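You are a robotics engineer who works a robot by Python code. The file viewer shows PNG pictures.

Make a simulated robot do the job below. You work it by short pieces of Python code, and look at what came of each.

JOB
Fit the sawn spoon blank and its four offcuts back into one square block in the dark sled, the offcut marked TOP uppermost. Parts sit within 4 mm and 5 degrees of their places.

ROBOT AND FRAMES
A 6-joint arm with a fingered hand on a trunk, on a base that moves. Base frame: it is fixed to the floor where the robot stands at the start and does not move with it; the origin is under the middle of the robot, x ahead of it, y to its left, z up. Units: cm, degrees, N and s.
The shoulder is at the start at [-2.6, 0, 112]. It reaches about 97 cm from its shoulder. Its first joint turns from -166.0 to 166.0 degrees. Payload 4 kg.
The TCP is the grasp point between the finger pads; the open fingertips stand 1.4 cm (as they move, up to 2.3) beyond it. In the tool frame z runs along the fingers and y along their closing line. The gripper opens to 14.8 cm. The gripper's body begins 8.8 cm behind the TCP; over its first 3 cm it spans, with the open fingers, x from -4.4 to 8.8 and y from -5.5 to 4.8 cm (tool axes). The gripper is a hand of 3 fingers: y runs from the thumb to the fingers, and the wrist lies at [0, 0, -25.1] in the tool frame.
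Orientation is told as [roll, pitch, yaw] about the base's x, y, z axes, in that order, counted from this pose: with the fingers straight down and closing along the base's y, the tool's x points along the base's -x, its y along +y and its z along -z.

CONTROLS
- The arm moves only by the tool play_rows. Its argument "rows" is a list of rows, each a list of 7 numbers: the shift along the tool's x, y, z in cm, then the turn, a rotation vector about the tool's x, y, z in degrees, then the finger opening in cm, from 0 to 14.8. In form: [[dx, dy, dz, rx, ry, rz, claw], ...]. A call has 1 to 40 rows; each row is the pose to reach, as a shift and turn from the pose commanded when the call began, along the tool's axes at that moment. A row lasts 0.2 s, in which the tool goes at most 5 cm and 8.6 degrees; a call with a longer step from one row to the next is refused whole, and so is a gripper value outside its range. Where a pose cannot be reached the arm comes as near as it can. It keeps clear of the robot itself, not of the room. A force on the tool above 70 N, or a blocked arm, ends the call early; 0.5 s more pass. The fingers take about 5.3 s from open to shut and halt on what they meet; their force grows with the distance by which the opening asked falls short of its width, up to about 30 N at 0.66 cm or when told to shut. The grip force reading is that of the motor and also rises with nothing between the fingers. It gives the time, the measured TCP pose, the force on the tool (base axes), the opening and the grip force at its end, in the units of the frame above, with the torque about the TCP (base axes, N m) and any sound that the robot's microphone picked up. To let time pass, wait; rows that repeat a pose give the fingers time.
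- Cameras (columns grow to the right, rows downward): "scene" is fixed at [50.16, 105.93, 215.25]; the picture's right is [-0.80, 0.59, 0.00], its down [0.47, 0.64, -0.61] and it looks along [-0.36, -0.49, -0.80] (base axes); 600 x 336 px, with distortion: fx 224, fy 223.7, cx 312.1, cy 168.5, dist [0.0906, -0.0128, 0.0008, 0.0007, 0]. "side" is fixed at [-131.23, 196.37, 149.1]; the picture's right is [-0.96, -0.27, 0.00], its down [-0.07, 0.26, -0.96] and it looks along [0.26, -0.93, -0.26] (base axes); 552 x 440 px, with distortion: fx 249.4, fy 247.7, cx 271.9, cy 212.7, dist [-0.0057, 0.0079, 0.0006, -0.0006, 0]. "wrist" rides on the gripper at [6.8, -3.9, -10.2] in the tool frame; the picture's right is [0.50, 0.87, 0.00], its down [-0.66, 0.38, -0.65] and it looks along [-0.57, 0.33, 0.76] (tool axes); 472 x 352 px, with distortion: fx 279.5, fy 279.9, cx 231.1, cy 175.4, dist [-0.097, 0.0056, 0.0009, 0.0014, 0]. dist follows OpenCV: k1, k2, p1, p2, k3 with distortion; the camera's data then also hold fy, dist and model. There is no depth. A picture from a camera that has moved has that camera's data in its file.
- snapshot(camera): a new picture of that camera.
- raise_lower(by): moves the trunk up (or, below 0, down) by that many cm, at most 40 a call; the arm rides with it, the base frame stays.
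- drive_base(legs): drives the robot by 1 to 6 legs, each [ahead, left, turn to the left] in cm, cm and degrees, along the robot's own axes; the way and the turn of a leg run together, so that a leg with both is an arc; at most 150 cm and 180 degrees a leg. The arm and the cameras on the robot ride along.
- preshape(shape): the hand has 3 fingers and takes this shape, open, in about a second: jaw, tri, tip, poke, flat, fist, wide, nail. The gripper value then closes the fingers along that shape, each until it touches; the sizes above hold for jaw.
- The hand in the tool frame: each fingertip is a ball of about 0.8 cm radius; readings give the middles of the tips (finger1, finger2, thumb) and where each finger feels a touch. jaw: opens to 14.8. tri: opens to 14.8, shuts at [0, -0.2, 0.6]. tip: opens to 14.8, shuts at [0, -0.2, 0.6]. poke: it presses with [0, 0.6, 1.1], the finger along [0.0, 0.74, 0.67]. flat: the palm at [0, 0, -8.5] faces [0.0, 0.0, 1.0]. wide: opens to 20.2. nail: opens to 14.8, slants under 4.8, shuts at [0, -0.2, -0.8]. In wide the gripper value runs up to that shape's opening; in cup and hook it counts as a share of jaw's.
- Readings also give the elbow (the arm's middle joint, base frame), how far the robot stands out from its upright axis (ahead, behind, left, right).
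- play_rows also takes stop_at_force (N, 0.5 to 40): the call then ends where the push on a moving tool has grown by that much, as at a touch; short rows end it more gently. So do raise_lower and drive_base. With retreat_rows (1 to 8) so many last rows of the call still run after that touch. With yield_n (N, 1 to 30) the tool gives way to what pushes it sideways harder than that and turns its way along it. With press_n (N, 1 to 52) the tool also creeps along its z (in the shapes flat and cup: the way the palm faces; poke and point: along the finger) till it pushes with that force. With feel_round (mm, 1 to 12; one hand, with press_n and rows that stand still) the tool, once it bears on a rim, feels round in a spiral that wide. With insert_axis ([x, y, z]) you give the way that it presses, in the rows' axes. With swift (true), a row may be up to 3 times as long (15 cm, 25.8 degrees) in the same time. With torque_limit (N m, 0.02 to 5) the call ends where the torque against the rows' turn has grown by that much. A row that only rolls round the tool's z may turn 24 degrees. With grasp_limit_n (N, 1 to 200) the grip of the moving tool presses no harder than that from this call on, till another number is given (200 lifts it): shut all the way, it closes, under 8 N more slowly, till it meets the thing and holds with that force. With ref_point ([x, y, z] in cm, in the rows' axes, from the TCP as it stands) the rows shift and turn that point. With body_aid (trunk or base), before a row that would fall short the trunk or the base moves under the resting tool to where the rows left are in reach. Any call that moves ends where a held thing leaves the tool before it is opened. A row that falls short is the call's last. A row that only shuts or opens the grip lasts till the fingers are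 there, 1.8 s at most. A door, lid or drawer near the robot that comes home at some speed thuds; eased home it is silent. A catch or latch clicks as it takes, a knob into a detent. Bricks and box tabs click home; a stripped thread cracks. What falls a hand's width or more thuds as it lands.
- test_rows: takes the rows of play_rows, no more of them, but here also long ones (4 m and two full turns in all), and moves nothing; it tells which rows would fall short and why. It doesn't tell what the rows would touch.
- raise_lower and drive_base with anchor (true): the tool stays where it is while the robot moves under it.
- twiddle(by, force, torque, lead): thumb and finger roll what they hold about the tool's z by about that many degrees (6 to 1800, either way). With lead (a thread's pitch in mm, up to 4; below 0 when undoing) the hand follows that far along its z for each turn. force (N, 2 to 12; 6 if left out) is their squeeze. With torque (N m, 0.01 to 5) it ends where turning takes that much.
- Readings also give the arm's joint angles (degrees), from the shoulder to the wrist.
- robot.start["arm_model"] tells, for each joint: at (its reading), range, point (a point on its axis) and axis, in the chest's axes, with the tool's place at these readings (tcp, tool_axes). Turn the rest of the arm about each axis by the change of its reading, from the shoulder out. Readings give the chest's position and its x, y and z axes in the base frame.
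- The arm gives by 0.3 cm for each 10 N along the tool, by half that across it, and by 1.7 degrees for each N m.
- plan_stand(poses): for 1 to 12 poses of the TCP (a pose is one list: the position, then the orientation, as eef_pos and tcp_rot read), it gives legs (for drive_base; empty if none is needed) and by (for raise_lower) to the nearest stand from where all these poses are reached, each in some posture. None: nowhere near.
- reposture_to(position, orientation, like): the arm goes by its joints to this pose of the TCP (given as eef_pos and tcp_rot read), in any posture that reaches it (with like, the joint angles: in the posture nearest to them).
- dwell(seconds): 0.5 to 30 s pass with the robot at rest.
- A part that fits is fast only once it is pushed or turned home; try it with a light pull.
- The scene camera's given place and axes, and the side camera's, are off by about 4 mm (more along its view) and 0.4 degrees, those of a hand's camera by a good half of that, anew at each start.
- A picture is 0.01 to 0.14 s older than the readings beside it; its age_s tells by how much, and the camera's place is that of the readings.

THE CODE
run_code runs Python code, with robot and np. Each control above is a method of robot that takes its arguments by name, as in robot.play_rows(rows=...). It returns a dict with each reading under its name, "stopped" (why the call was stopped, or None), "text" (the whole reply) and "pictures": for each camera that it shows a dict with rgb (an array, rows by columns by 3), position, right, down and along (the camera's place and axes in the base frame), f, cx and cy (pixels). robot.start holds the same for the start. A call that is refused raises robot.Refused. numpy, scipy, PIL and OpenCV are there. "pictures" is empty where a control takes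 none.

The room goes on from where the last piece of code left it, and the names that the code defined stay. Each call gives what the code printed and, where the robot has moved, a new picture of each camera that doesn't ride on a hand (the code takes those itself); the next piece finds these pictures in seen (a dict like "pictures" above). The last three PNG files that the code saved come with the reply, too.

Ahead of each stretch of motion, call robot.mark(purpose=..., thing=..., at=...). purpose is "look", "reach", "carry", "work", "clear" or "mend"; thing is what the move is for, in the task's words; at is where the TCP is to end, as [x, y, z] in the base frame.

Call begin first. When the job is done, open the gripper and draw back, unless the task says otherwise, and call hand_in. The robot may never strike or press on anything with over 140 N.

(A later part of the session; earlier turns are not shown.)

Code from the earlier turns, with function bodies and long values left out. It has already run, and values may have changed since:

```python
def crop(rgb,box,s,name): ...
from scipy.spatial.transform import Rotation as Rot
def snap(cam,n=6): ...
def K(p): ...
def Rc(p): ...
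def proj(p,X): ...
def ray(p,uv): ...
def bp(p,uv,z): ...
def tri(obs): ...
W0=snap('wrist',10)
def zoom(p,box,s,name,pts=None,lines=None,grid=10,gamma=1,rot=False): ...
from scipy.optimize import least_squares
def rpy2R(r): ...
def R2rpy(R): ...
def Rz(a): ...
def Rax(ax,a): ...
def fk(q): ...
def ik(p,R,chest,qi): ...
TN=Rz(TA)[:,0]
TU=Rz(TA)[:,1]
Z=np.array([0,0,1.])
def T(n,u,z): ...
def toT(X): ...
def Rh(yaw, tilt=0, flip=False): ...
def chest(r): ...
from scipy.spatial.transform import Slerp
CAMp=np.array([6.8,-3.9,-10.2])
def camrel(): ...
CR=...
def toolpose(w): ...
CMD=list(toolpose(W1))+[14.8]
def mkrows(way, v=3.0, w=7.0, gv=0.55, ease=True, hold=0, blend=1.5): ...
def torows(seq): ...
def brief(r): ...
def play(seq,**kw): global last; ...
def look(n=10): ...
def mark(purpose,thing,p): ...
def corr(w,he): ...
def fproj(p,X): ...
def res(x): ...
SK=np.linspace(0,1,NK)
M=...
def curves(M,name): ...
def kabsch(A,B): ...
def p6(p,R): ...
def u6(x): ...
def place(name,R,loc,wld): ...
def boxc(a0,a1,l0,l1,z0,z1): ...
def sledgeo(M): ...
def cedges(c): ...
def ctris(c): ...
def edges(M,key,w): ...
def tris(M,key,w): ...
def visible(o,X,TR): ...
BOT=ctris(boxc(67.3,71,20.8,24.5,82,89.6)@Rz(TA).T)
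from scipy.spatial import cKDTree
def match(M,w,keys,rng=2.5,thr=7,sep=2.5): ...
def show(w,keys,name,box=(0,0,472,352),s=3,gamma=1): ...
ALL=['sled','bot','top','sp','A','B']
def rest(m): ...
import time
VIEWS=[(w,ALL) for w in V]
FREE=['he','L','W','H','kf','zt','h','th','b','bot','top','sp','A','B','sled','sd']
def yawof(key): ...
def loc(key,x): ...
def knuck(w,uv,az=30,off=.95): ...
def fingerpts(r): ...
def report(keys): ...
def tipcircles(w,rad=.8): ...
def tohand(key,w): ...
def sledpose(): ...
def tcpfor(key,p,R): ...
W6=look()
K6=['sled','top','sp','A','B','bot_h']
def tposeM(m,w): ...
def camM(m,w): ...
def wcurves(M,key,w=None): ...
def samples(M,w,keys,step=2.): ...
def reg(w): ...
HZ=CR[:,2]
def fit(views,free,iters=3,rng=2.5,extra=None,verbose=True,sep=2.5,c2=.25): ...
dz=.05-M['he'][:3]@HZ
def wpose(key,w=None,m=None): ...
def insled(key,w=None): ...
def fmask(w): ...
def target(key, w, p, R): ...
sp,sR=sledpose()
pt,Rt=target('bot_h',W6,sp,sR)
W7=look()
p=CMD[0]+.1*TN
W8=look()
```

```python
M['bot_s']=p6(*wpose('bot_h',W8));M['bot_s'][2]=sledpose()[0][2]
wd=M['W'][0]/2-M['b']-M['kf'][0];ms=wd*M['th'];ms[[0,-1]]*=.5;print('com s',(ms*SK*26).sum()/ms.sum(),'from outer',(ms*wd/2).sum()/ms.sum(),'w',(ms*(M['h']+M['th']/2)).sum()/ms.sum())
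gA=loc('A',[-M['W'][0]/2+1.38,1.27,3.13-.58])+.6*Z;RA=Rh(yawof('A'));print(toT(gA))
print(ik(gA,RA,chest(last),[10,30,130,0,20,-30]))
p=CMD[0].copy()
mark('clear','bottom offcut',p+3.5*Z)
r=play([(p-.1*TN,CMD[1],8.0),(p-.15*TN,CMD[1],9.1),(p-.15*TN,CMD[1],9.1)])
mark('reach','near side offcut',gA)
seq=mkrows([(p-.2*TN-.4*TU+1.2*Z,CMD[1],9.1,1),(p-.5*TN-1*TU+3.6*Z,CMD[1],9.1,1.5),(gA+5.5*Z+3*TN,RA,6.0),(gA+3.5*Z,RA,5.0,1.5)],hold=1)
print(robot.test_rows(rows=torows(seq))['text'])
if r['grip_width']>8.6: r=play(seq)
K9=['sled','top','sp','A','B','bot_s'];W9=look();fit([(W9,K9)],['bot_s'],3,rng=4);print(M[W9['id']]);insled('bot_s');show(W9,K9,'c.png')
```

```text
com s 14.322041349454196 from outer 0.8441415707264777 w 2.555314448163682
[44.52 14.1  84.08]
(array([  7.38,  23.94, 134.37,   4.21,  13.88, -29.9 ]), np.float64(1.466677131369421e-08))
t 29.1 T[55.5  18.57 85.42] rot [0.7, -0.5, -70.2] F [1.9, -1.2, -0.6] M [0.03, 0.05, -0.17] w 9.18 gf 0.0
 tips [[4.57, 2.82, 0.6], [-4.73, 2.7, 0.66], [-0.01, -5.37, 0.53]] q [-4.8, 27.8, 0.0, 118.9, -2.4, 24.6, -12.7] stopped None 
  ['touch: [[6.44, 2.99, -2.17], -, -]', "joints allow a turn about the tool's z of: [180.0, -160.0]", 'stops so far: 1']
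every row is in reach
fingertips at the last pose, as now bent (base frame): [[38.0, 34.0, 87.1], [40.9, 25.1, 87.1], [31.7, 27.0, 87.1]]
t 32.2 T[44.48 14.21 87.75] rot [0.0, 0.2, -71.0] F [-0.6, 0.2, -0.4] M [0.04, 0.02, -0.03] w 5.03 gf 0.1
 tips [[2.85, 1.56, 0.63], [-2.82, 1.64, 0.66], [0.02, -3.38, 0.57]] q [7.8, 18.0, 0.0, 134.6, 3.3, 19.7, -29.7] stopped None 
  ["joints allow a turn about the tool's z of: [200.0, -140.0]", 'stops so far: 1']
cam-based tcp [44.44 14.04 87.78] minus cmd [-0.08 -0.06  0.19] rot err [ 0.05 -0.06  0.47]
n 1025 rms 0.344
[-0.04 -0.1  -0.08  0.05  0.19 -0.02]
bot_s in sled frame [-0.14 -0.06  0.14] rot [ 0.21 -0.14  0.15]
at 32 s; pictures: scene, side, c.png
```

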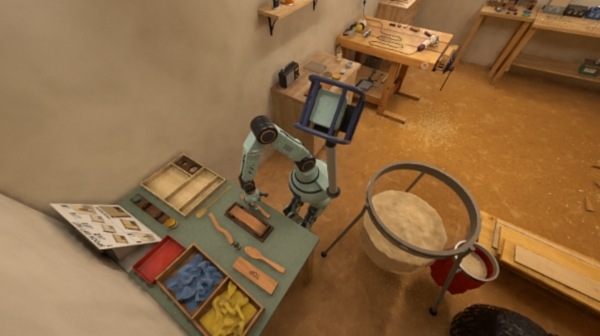

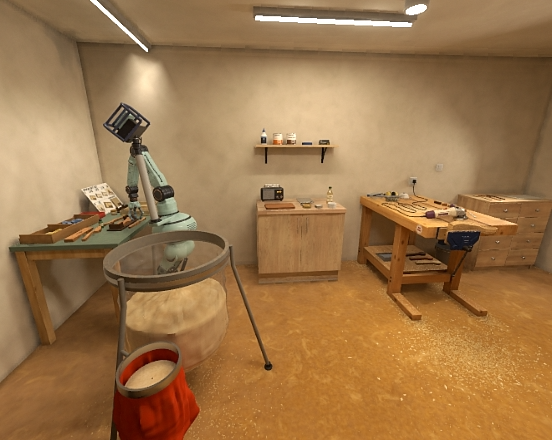

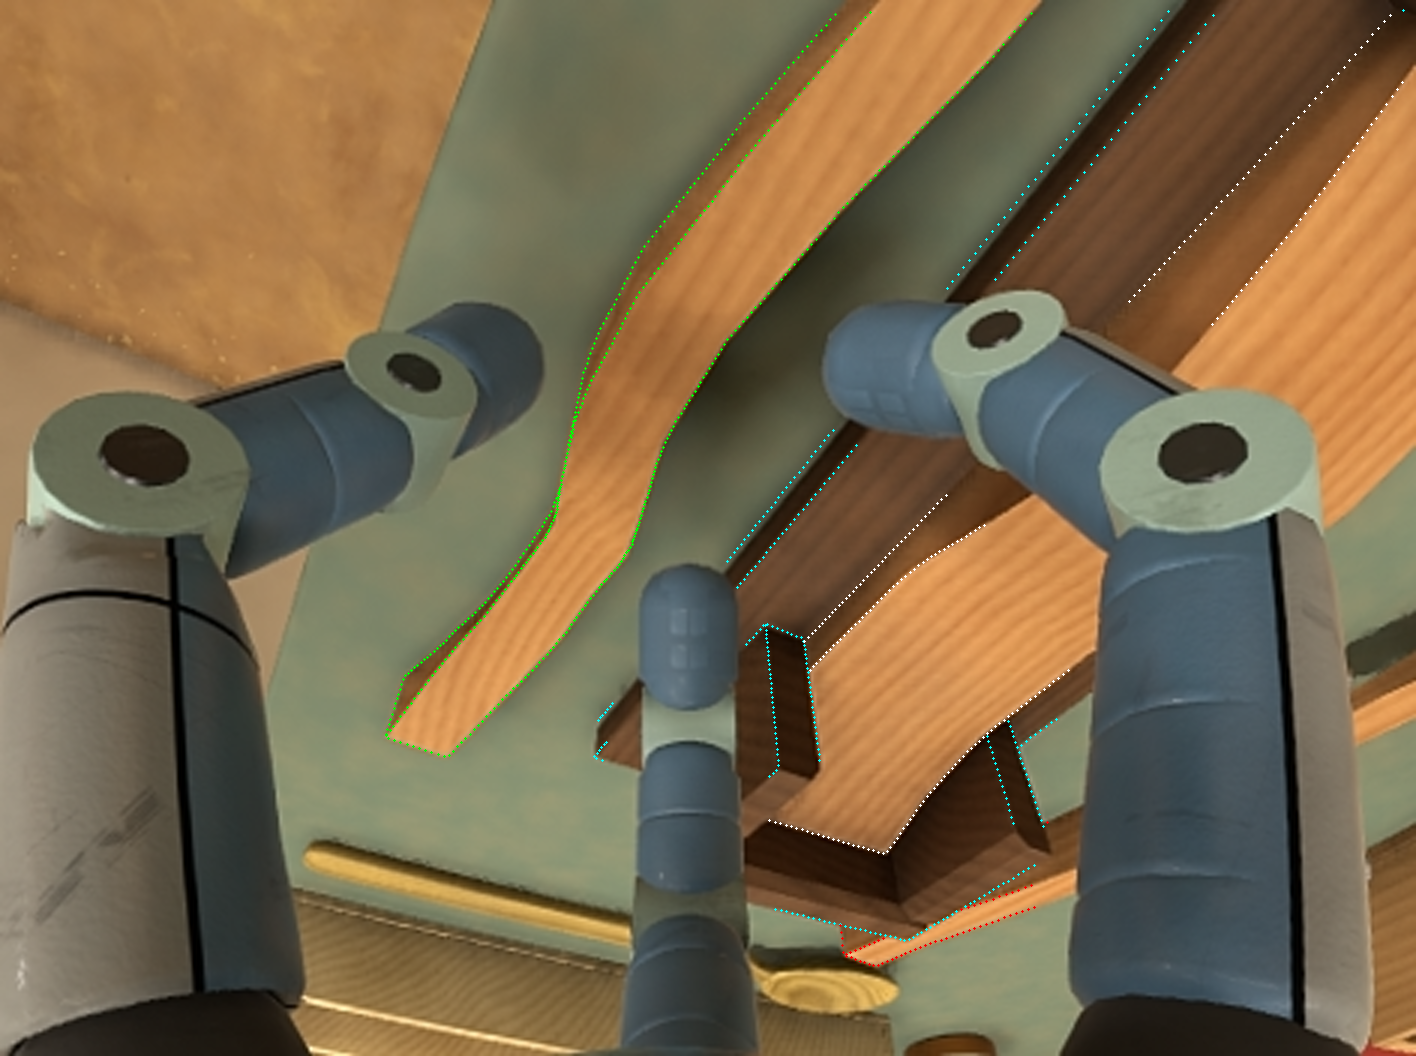

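```python
M['bot_7_h']=M['bot_h'].copy()
K8=['sled','top','sp','A','B','bot_s']
M['bot_h']=np.array([-2.07,-1.5,2.,-126.26,-126.96,0.13])
VIEWS+=[(W8,K8),(W9,K9)]
def rest2(m):
    c=wcurves(m,'bot_s')[...,2]-m['zt'][0]-m['sd'][0]
    return np.r_[rest(m),20*np.array([c[0,0],c[1,0],c[0,-1],c[1,-1]])]
M['sd'][0]=1.05;M['sd'][1]-=.15;M['zt']=M['zt']+.15
for w,_ in VIEWS: w.pop('mask',None)
t0=time.time()
fit(VIEWS,FREE+['bot_h','bot_s'],2,rng=3.5,extra=rest2,c2=1);fit(VIEWS,FREE+['bot_h','bot_s'],2,extra=rest2);print(time.time()-t0)
for k in FREE[:9]+FREE[-2:]+[w['id'] for w,_ in VIEWS]: print(k,M[k])
report(ALL[1:]);insled('bot_s');show(W9,K9,'c.png');show(W0,ALL,'a.png',(90,75,400,280),5)
```

```text
n 7339 rms 0.349
n 7331 rms 0.243
25.834128856658936
he [ 0.13 -0.06  0.01  0.09 -0.24 -0.19]
L [26.06]
W [5.82]
H [5.42]
kf [0.09]
zt [82.16]
h [2.32 1.9  1.52 1.3  1.08 1.   1.   1.   0.99 1.14 1.46 1.76 2.07 2.24 2.26 2.3  2.17 2.04 1.9  1.71 1.5  1.3  1.18 1.05 0.98 1.   1.01]
th [1.81 1.97 2.09 2.14 2.13 2.07 1.98 1.93 1.92 1.92 1.91 1.89 1.85 1.82 1.81 1.82 1.82 1.81 1.82 1.85 1.88 1.91 1.92 1.93 1.94 1.93 1.92]
b [0.65 1.22 1.76 1.95 2.14 2.22 2.22 2.14 1.97 1.67 1.24 0.97 0.8  0.72 0.72 0.74 0.77 0.82 0.87 0.93 1.   1.07 1.11 1.14 1.15 1.17 1.17]
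sled [54.25 16.58 19.49]
sd [ 1.26  5.54  5.48 16.03  4.19 14.31  3.03 13.21  8.54]
v1 [-0.04 -0.04 -0.07  0.    0.08  0.02]
v2 [ 0.02  0.03  0.03  0.05  0.04 -0.  ]
v3 [ 0.    0.05 -0.07 -0.01 -0.08  0.07]
v4 [-0.    0.05  0.12  0.01 -0.03 -0.06]
v5 [-0.07  0.   -0.   -0.08  0.02 -0.  ]
v0 [ 0.11  0.04  0.07  0.01 -0.1  -0.02]
v7 [ 0.   -0.09  0.01  0.06 -0.04  0.06]
v8 [-0.03 -0.04 -0.09 -0.05  0.13 -0.07]
bot [75.36  6.53 82.14] yaw 20.62 rest [ 0.03 -0.06 -0.  ]
top [74.83 40.74 79.24] yaw 23.02 rest [-0.02 -0.18  0.  ]
sp [66.37 39.9  81.16] yaw 26.09 rest [ 0.1  -0.31 -0.  ]
A [47.08 12.74 85.02] yaw 18.63 rest [ -0.01 -90.02   0.01]
B [64.17  6.42 81.33] yaw -170.26 rest [ -0.22 -89.87   0.21]
bot_s in sled frame [-0.09 -0.08  0.07] rot [-0.01 -0.13 -0.03]
at 32 s; pictures: c.png, a.png
```

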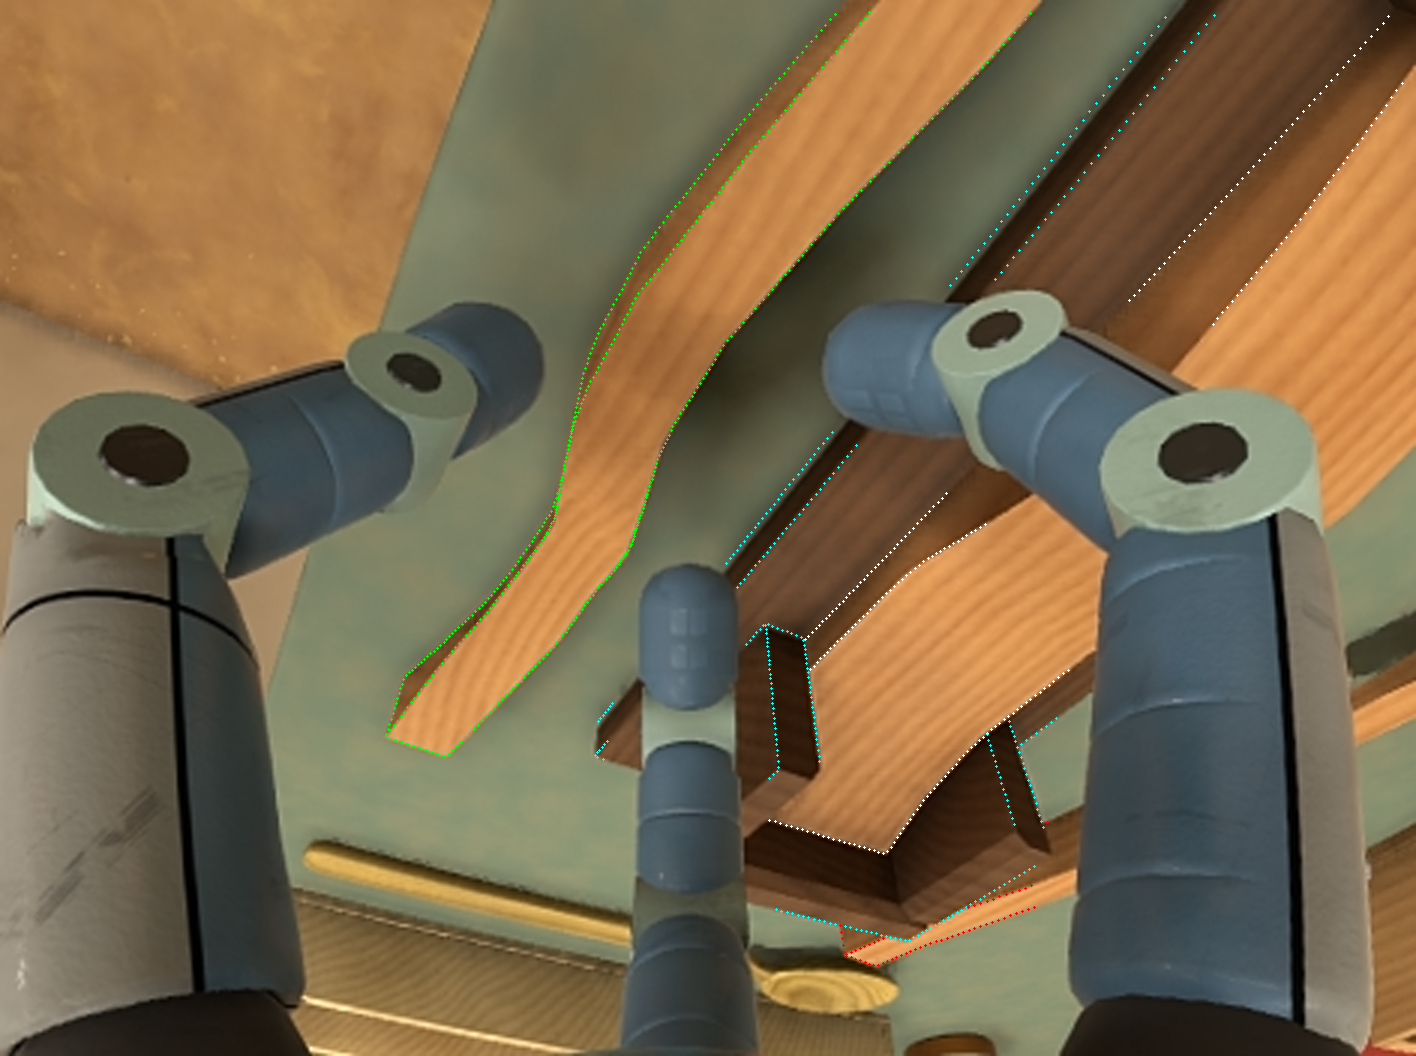

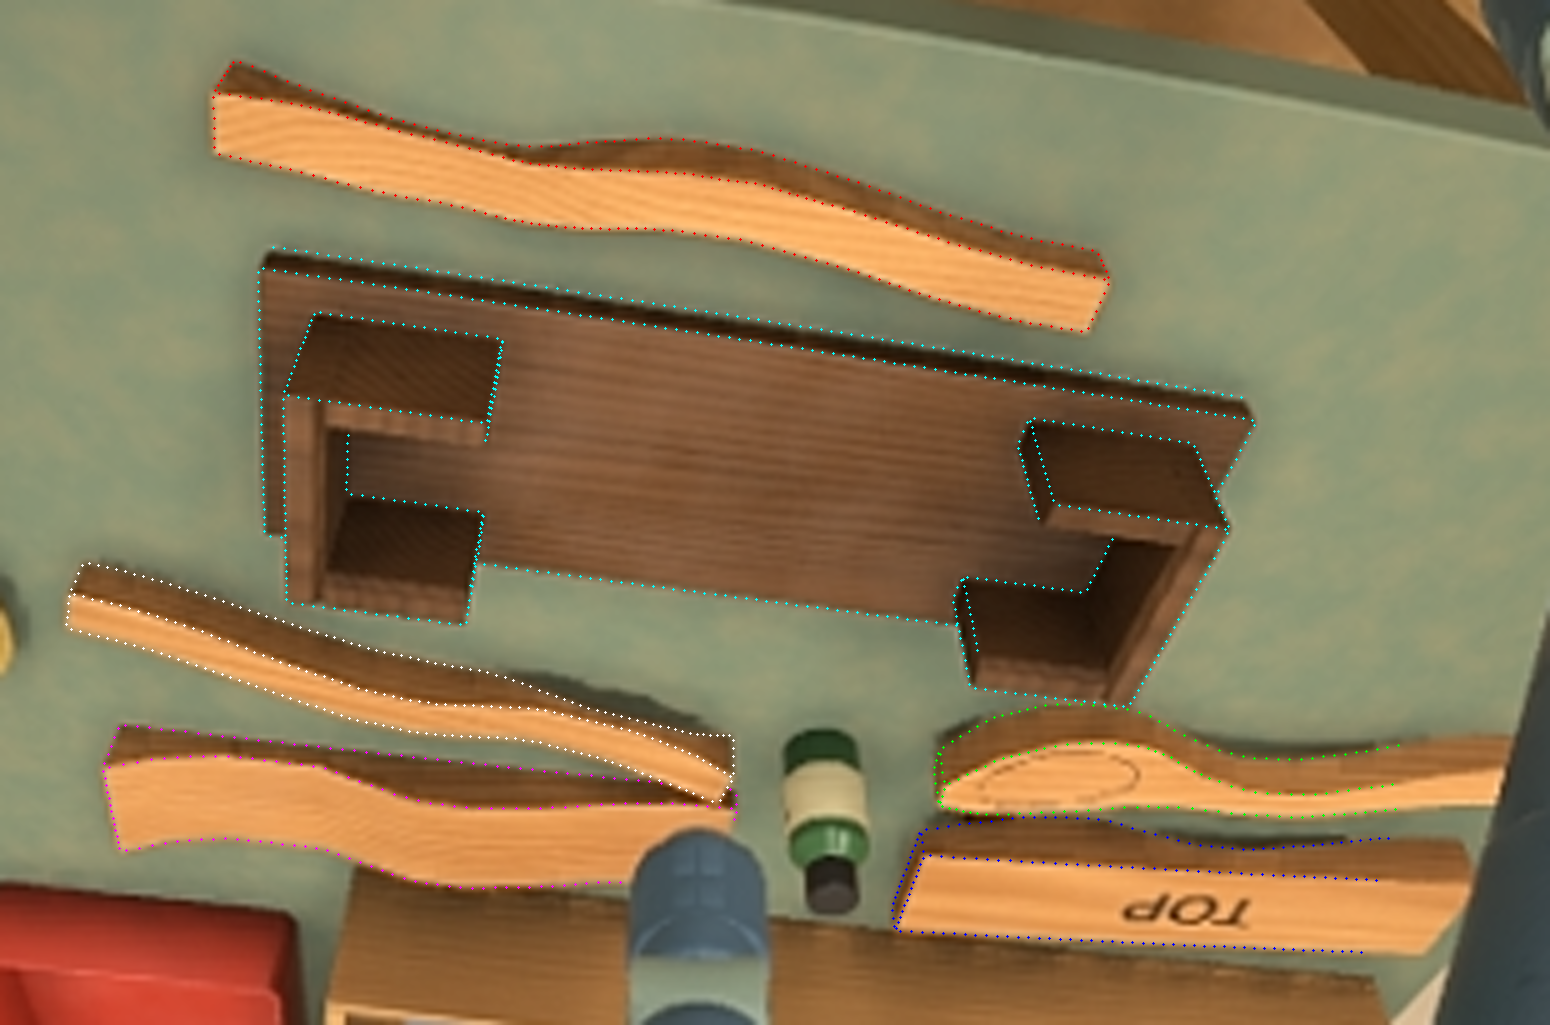

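```python
gA=loc('A',[-M['W'][0]/2+1.38,1.27,3.13-.58])+.6*Z-M[W9['id']][:3];RA=Rh(yawof('A')-.2)
r=play(mkrows([(gA,RA,5.0)],v=1.0))
W10=look(4)
r=play([(CMD[0],CMD[1],0.8)]*2,grasp_limit_n=8)
W11=look();K11=['sled','top','sp','B','bot_s','A_h']
def tohand(key,w):
    reg(w);tp,tR=tposeM(M,w);p,R=u6(M[key]);M[key.split('_')[0]+'_h']=p6(tR.T@(p-tp),tR.T@R)
tohand('A',W11);a0=M['A_h'].copy();fit([(W11,K11)],['A_h'],3,rng=5,c2=2);fit([(W11,K11)],['A_h'],2)
def cmp(a,b,x=[0,0,0]):
    pa,Ra=u6(a);pb,Rb=u6(b);print('shift',pb+Rb@x-pa-Ra@x,'rot',np.degrees(Rot.from_matrix(Rb@Ra.T).as_rotvec()))
cmp(a0,M['A_h'],[-1.5,1.27,3.13]);show(W11,K11,'c.png')
```

```text
t 33.7 T[44.61 14.01 84.19] rot [0.0, 0.2, -71.0] F [0.6, -0.2, -0.3] M [0.03, 0.0, 0.02] w 5.03 gf 0.2
 tips [[2.85, 1.56, 0.63], [-2.88, 1.68, 0.6], [0.02, -3.38, 0.57]] q [7.5, 23.8, 0.0, 134.0, 4.2, 14.5, -30.3] stopped None 
  ["joints allow a turn about the tool's z of: [200.0, -140.0]", 'stops so far: 1']
cam-based tcp [44.65 14.05 84.28] minus cmd [ 0.03 -0.07  0.11] rot err [ 0.   -0.06  0.56]
t 35.2 T[44.6  14.01 84.19] rot [0.0, 0.2, -71.0] F [0.1, -0.5, 0.0] M [-0.02, 0.0, -0.02] w 2.32 gf 8.4
 tips [[1.04, 0.92, 0.24], [-1.01, 0.97, 0.27], [0.02, -2.0, 0.6]] q [7.5, 23.8, 0.0, 134.0, 4.2, 14.5, -30.4] stopped None 
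  ['mean force: [0.04, -0.06, 0.13]', 'touch: [[1.11, 0.27, 0.31], [-1.09, 0.38, 0.43], [0.04, -1.44, 0.5]]', "joints allow a turn about the tool's z of: [200.0, -140.0]", 'stops so far: 1']
cam-based tcp [44.64 14.06 84.28] minus cmd [ 0.02 -0.06  0.11] rot err [ 0.   -0.06  0.57]
n 885 rms 0.828
n 897 rms 0.33
shift [ 0.05  0.22 -0.16] rot [-5.63  0.22 -0.98]
at 35 s; pictures: scene, side, c.png
```

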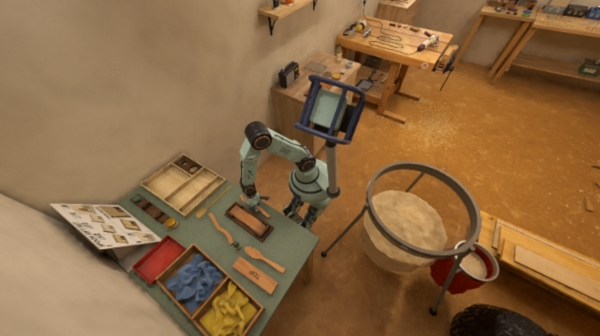

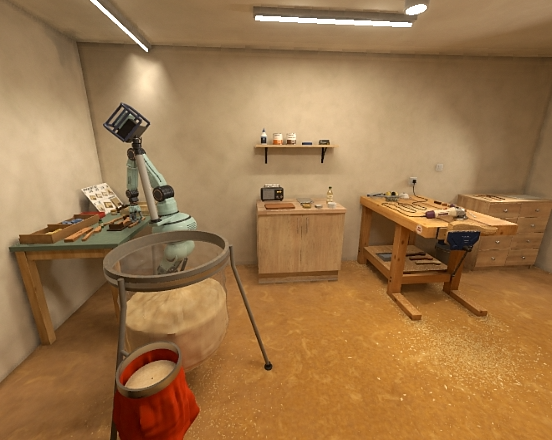

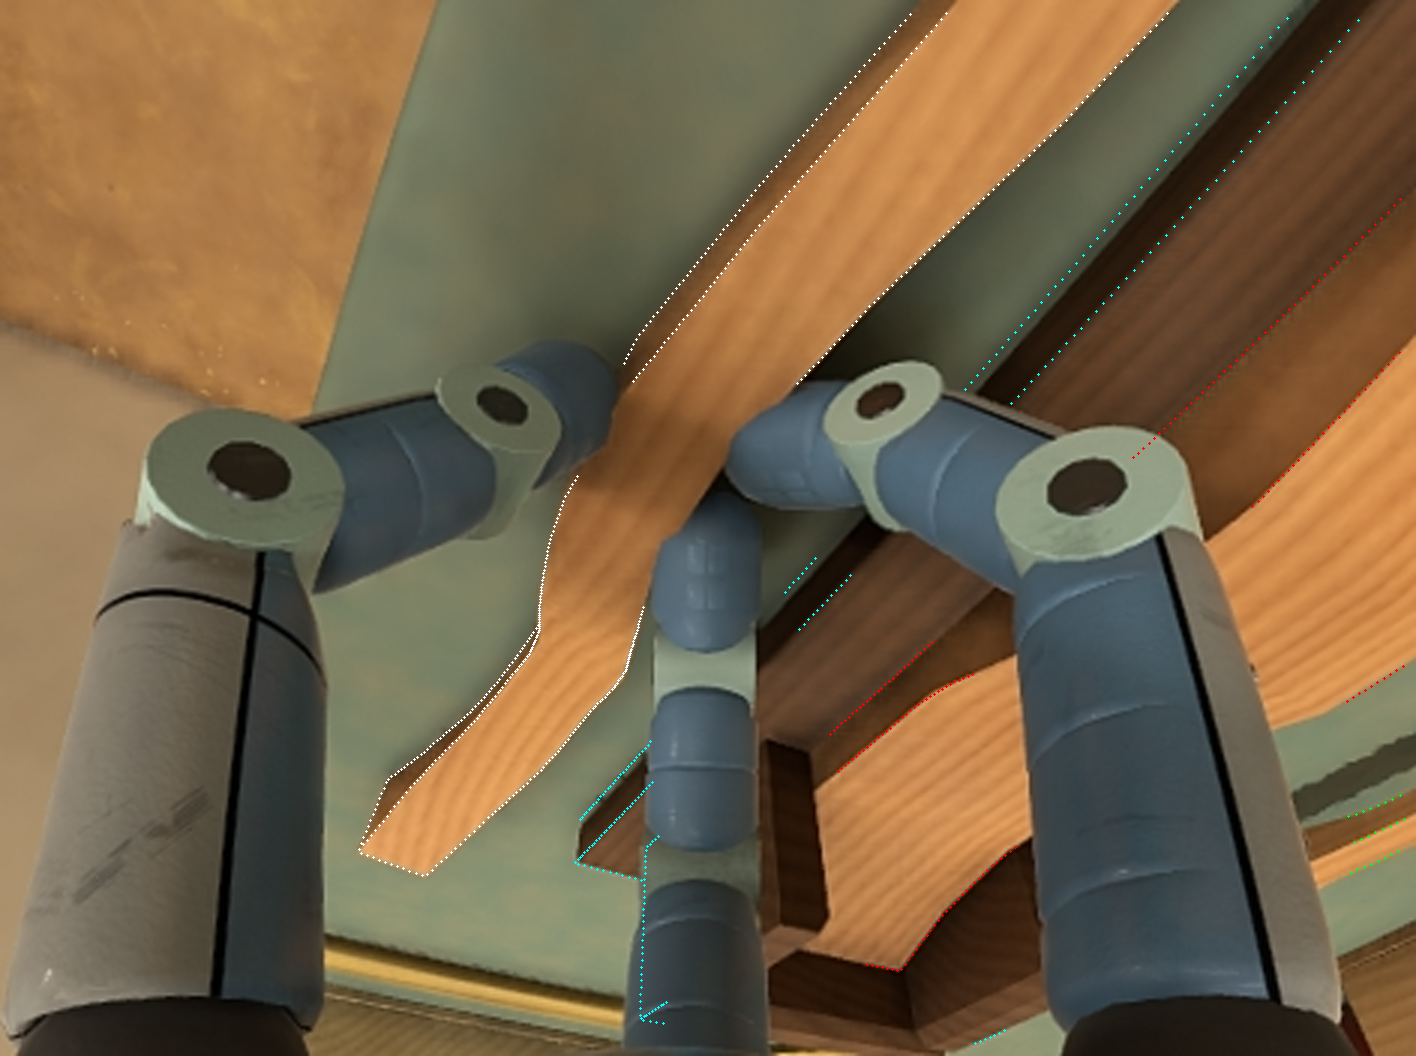

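```python
print(knuck(W9,[(401,151),(331.5,110)]),knuck(W9,[(48.5,152),(138,124)],-90),knuck(W11,[(83,157),(167,135)],-90),knuck(W8,[(15,151),(103,110)],-90))
def fingerpts(r):
    out=[]
    for tip,az in zip(np.array(r['fingertips'],float),(30,150,-90)):
        e=np.array([np.cos(np.radians(az)),np.sin(np.radians(az)),0]);rr=tip@e;lat=tip-rr*e;lat[2]=0;dz=(tip[2]-.6)*Z
        pip=np.interp(rr,[.8,2,3.3,4.87,5.6,8.2],[4.6,5.25,5.95,6.55,6.75,6.75]);dip=np.interp(rr,[.8,2,3.3,4.87,5.6,8.2],[2.4,3.6,4.7,5.9,6.5,7.9])
        pz=np.interp(rr,[.8,2,3.3,5.6],[-4,-4.15,-4.45,-4.95]);dzz=np.interp(rr,[.8,3.3,5.6,8.2],[-1.3,-1.4,-1.6,-1.8])
        out.append(np.array([e*3.2-9.5*Z,e*pip+pz*Z+lat*.55+dz*.3,e*dip+dzz*Z+lat*.82+dz*.7,tip]))
    return out
def tipsat(g): r=(g+1.65)/2;return {'fingertips':[[.866*r,.5*r,.62],[-.866*r,.5*r,.62],[0,-r,.58]]}
def dense(c,k=4):
    f=np.linspace(0,1,k,endpoint=False)[None,None,:,None];return np.concatenate([(c[:,:-1,None]*(1-f)+c[:,1:,None]*f).reshape(-1,3),c[:,-1]])
def surf(c,k=5,m=16):
    f=np.linspace(0,1,k,endpoint=False)[None,None,:,None];d=np.concatenate([(c[:,:-1,None]*(1-f)+c[:,1:,None]*f).reshape(4,-1,3),c[:,-1:]],1)
    P=[d*(1-t)+np.roll(d,-1,0)*t for t in np.linspace(0,1,m,endpoint=False)]
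    E=[(c[0,e]*(1-t)+c[1,e]*t)*(1-s)+(c[3,e]*(1-t)+c[2,e]*t)*s for e in(0,-1) for t in np.linspace(0,1,m) for s in np.linspace(0,1,m)]
    return np.concatenate([np.array(P).reshape(-1,3),E])
def clear(tp,tR,r,keys):
    F=[np.concatenate([a+np.linspace(0,1,8)[:,None]*(b-a) for a,b in zip(f[:-1],f[1:])])@tR.T+tp for f in fingerpts(r)];o={}
    for k in keys:
        S=np.concatenate([surf(b,30,24) for b in sledgeo(M)[0][1:]]) if k=='sled' else surf(wcurves(M,k),5,30)
        t=cKDTree(S);o[k]=np.array([t.query(f)[0].min()-.8 for f in F])
    return o
def partclear(name,p,R):
    sp,sR=sledpose();X=(dense(curves(M,name))@R.T+p-sp)@sR;bp_=sR.T@(M['bot_s'][:3]-sp)
    fl=np.interp(X[:,1]-bp_[1],(SK-.5)*M['L'][0],M['h'])+bp_[2];g=X[:,2]-fl;e=np.abs(X[:,1])>8.5
    return dict(floor=round(g.min(),2),at=round(X[g.argmin(),1],1),a_bowl=np.array([X[e&(X[:,1]<0),0].min(),X[e&(X[:,1]<0),0].max()]),a_handle=np.array([X[e&(X[:,1]>0),0].min(),X[e&(X[:,1]>0),0].max()]),l=np.array([X[:,1].min(),X[:,1].max()]))
def poseA(beta,ap,gap):
    sp,sR=sledpose();R=sR@Rax([0,1,0],-beta);return sp+sR@np.array([ap,1.27-.03,2.3+.07+gap])-R@np.array([-2.91,1.27,2.3]),R
W11.pop('mask');fit([(W11,K11)],['A_h'],2);cmp(a0,M['A_h'],[-1.5,1.27,3.13])
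hp,hR=u6(M['A_h']);print('tips in part',(np.array(last['fingertips'])-hp)@hR)
for beta in (30,35,40,45,50):
    p,R=poseA(beta,-1.5,0);pt,Rt=tcpfor('A_h',p,R);print(beta,toT(pt),partclear('A',p,R),clear(pt,Rt,last,['bot_s','sled']),ik(pt,Rt,chest(last),[0,50,80,0,80,0])[0])
```

```text
[[ 5.88 -4.45]
 [ 4.88 -1.31]] [[ 5.88 -4.43]
 [ 4.12 -1.59]] [[ 5.06 -4.13]
 [ 3.03 -1.48]] [[ 6.54 -4.82]
 [ 5.36 -1.67]]
n 835 rms 0.293
shift [ 0.04  0.22 -0.16] rot [-5.63  0.23 -0.98]
tips in part [[-1.26  2.21  1.74]
 [-1.29  0.16  1.72]
 [-1.33  1.22  4.7 ]]
30 [54.31 17.73 87.08] {'floor': np.float64(0.0), 'at': np.float64(1.7), 'a_bowl': array([-2.41,  0.37]), 'a_handle': array([-1.92,  0.6 ]), 'l': array([-13.06,  13.  ])} {'bot_s': array([-0.42, -0.42,  2.1 ]), 'sled': array([2.51, 4.77, 6.86])} [ -8.67  66.54  59.02 -11.27 111.62  -6.97]
35 [54.2  17.73 87.21] {'floor': np.float64(0.0), 'at': np.float64(1.7), 'a_bowl': array([-2.55,  0.26]), 'a_handle': array([-1.98,  0.62]), 'l': array([-13.06,  13.  ])} {'bot_s': array([-0.28, -0.28,  2.1 ]), 'sled': array([2.49, 4.76, 6.81])} [ -8.52  62.28  64.65 -10.63 105.3   -6.58]
40 [54.07 17.73 87.33] {'floor': np.float64(0.0), 'at': np.float64(1.7), 'a_bowl': array([-2.67,  0.15]), 'a_handle': array([-2.04,  0.62]), 'l': array([-13.06,  13.  ])} {'bot_s': array([-0.14, -0.14,  2.08]), 'sled': array([2.47, 4.74, 6.76])} [ -8.34  58.15  70.1  -10.09  99.01  -6.33]
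45 [53.93 17.73 87.43] {'floor': np.float64(0.01), 'at': np.float64(1.7), 'a_bowl': array([-2.79,  0.02]), 'a_handle': array([-2.09,  0.61]), 'l': array([-13.06,  13.  ])} {'bot_s': array([ 0.  , -0.  ,  2.04]), 'sled': array([2.47, 4.75, 6.71])} [-8.11 54.15 75.42 -9.63 92.72 -6.2 ]
50 [53.78 17.74 87.53] {'floor': np.float64(0.01), 'at': np.float64(1.7), 'a_bowl': array([-2.9 , -0.12]), 'a_handle': array([-2.14,  0.58]), 'l': array([-13.06,  13.  ])} {'bot_s': array([0.14, 0.13, 1.98]), 'sled': array([2.55, 4.8 , 6.66])} [-7.84 50.27 80.62 -9.21 86.42 -6.18]
at 35 s; pictures: none, as the robot has not moved
```

```python
p,R=poseA(44,-1.5,2.7);pt,Rt=tcpfor('A_h',p,R)
mark('carry','near side offcut',pt-2.6*Z)
p0,R0_=CMD[0],CMD[1];sl=Slerp([0,1],Rot.from_matrix([R0_,Rt]))
seq=mkrows([(p0+1.5*Z,R0_,.8,1.0),(p0+7.2*Z+2.0*TN+1.2*TU,sl(.45).as_matrix(),.8,2),(pt+1.2*Z-1.5*TN,sl(.9).as_matrix(),.8,2),(pt,Rt,.8,1)],w=6,hold=1)
print(len(seq),robot.test_rows(rows=torows(seq))['text'])
r=play(seq)
W12=look();a1=M['A_h'].copy();fit([(W12,K11)],['A_h'],3,rng=6,c2=3);fit([(W12,K11)],['A_h'],2);cmp(a1,M['A_h'],[-1.5,1.27,3.13]);print(M[W12['id']])
print(partclear('A',*wpose('A_h',W12)));insled('A_h',W12);show(W12,K11,'c.png')
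```

```text
15 every row is in reach
fingertips at the last pose, as now bent (base frame): [[44.4, 36.6, 89.3], [45.0, 34.7, 89.2], [42.7, 34.9, 91.4]]
t 38.5 T[54.19 17.72 90.16] rot [-51.9, -0.7, -70.6] F [0.5, 0.2, -0.1] M [0.01, 0.02, 0.02] w 2.3 gf 8.4
 tips [[1.04, 0.92, 0.24], [-1.01, 0.97, 0.27], [0.02, -2.0, 0.6]] q [-8.3, 52.1, 0.0, 75.0, -9.9, 96.3, -6.6] stopped None 
  ['touch: [[1.09, 0.31, 0.27], [-0.96, 0.51, 0.54], [-0.08, -1.48, 0.63]]', "joints allow a turn about the tool's z of: [170.0, -160.0]", 'stops so far: 1']
cam-based tcp [54.1  17.85 90.2 ] minus cmd [0.15 0.12 0.08] rot err [-0.05  0.13  0.19]
n 770 rms 0.42
n 773 rms 0.276
shift [0.04 0.01 0.  ] rot [-0.04  0.51 -0.07]
[-0.08 -0.11  0.03 -0.3   0.03  0.04]
{'floor': np.float64(2.81), 'at': np.float64(1.8), 'a_bowl': array([-2.77,  0.05]), 'a_handle': array([-2.05,  0.66]), 'l': array([-12.98,  13.09])}
A_h in sled frame [2.22 0.05 5.53] rot [ -0.01 -43.79  -0.13]
at 39 s; pictures: scene, side, c.png
```

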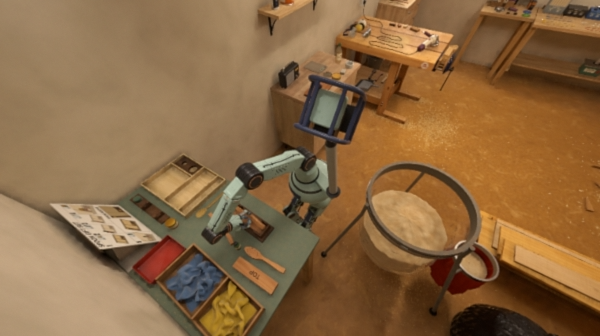

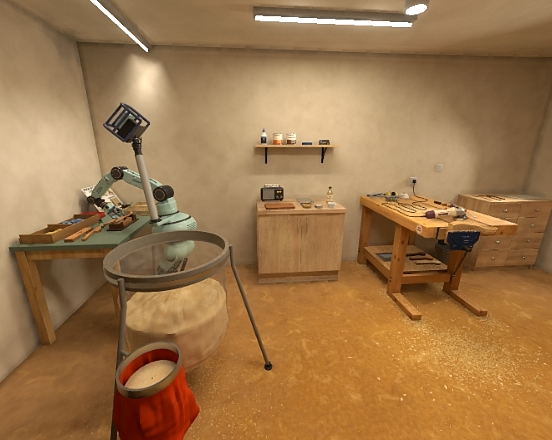

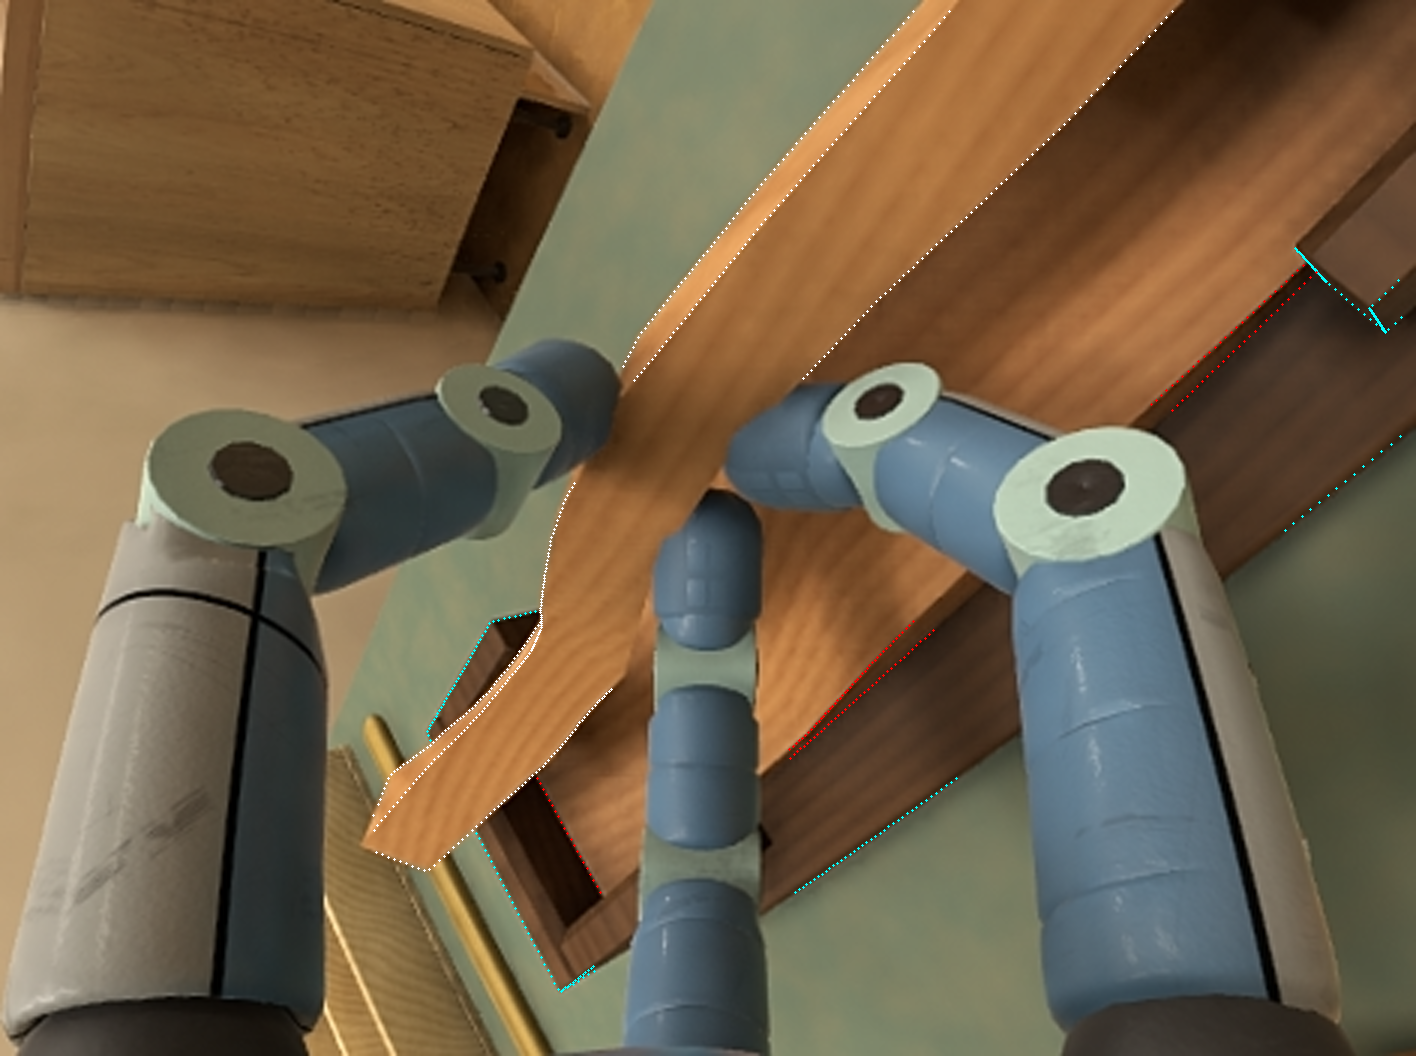

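```python
SN,SU=sledpose()[1][:,0],sledpose()[1][:,1]
p=CMD[0]-.05*SU
r=play(mkrows([(p-.4*Z,CMD[1],.8,.4),(p-2.3*Z,CMD[1],.8,.45),(p-2.8*Z,CMD[1],.8,.15)],ease=False,blend=0),stop_at_force=3)
W13=look();a1=M['A_h'].copy();fit([(W13,K11)],['A_h'],3,rng=6,c2=3);fit([(W13,K11)],['A_h'],2);cmp(a1,M['A_h'],[-1.5,1.27,3.13]);print(M[W13['id']])
print(partclear('A',*wpose('A_h',W13)),clear(*tposeM(M,W13),last,['bot_s']));insled('A_h',W13);show(W13,K11,'c.png')
```

```text
t 40.6 T[53.96 17.55 87.54] rot [-51.8, -0.7, -70.5] F [-0.6, 1.9, 0.4] M [-0.02, -0.04, -0.02] w 2.29 gf 8.0
 tips [[1.03, 0.99, 0.2], [-1.01, 0.97, 0.27], [0.02, -2.0, 0.6]] q [-8.1, 55.0, 0.0, 74.2, -10.0, 94.2, -6.3] stopped None 
  ['touch: [[1.1, 0.38, 0.33], [-0.95, 0.43, 0.52], [0.02, -1.39, 0.65]]', "joints allow a turn about the tool's z of: [170.0, -160.0]", 'stops so far: 1']
cam-based tcp [53.99 17.64 87.38] minus cmd [ 0.04 -0.05  0.07] rot err [-0.1   0.09  0.31]
n 861 rms 0.571
n 866 rms 0.258
shift [ 0.   -0.   -0.01] rot [-0.03 -1.36  1.49]
[-0.1   0.01  0.16 -0.19  0.1  -0.05]
{'floor': np.float64(0.1), 'at': np.float64(2.2), 'a_bowl': array([-2.79,  0.02]), 'a_handle': array([-2.13,  0.56]), 'l': array([-13.12,  12.98])} {'bot_s': array([0.05, 0.1 , 2.19])}
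A_h in sled frame [ 2.15 -0.08  2.89] rot [ -1.78 -43.83   0.77]
at 41 s; pictures: scene, side, c.png
```

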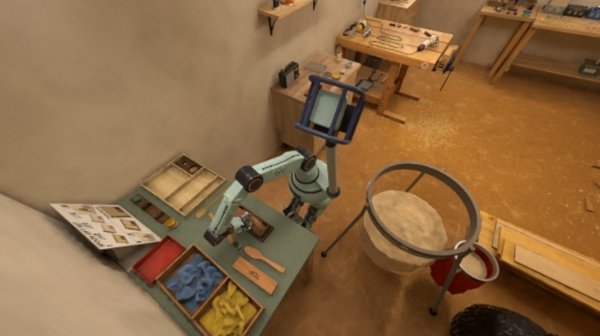

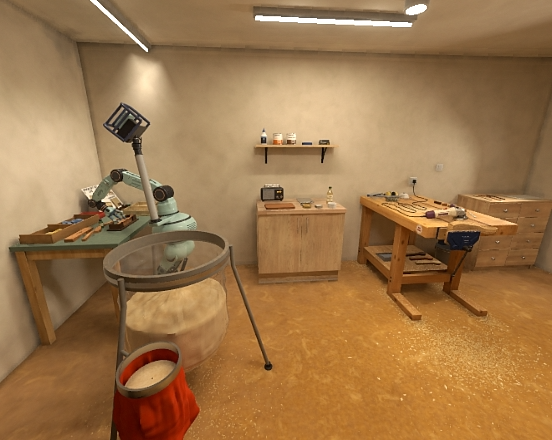

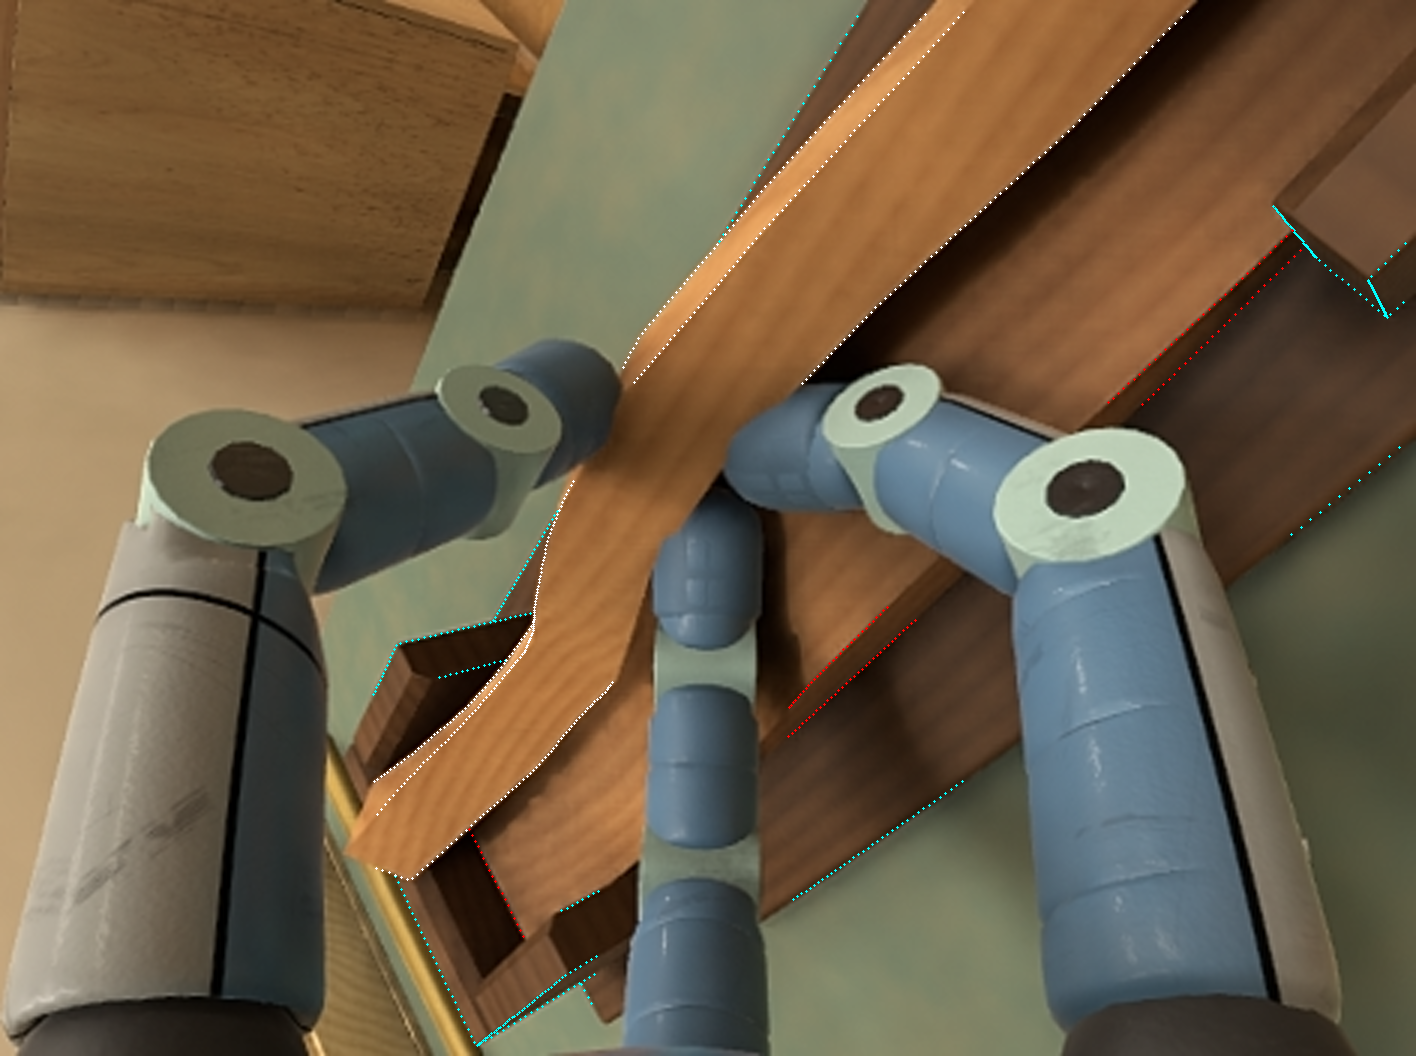

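```python
p=CMD[0]+.1*SU;R_=CMD[1]
mark('work','near side offcut',p+1.7*SN+.3*Z)
seq=[(p+.05*Z,R_,2.6),(p+.15*Z,R_,3.0),(p+.27*Z+.05*SN,R_,3.4),(p+.3*Z+.15*SN,R_,3.4)]+[(p+.3*Z+d*SN,R_,3.4) for d in (.35,.6,.85,1.1,1.3,1.5,1.7,1.7)]
r=play(seq)
W14=look();sp,sR=sledpose();M['A_s']=p6(sp+sR@np.array([1.4,-.05,.07]),sR);K14=['sled','top','sp','B','bot_s','A_s']
fit([(W14,K14)],['A_s'],4,rng=7,c2=4);fit([(W14,K14)],['A_s'],2);insled('A_s');print(M[W14['id']],clear(*tposeM(M,W14),last,['bot_s','A_s']));show(W14,K14,'c.png')
```

```text
t 43.4 T[55.74 17.63 87.72] rot [-51.7, -0.7, -70.4] F [-0.3, 0.0, 1.2] M [0.02, 0.02, 0.01] w 3.3 gf 0.1
 tips [[2.0, 1.21, 0.55], [-2.03, 1.21, 0.55], [-0.04, -2.55, 0.66]] q [-8.5, 56.9, 0.0, 69.2, -9.8, 97.3, -6.7] stopped None 
  ['touch: [[1.71, 1.57, 1.54], [-1.85, 1.68, 1.54], -]', "joints allow a turn about the tool's z of: [180.0, -160.0]", 'stops so far: 1']
cam-based tcp [55.54 17.73 87.76] minus cmd [-0.12 -0.02  0.15] rot err [0.01 0.11 0.17]
n 1005 rms 0.702
n 999 rms 0.222
A_s in sled frame [ 1.   -0.04  0.11] rot [ 0.21  0.52 -0.52]
[ 0.05 -0.04  0.08 -0.09 -0.01  0.13] {'bot_s': array([0.09, 0.18, 2.88]), 'A_s': array([0.63, 0.67, 1.  ])}
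at 43 s; pictures: scene, side, c.png
```

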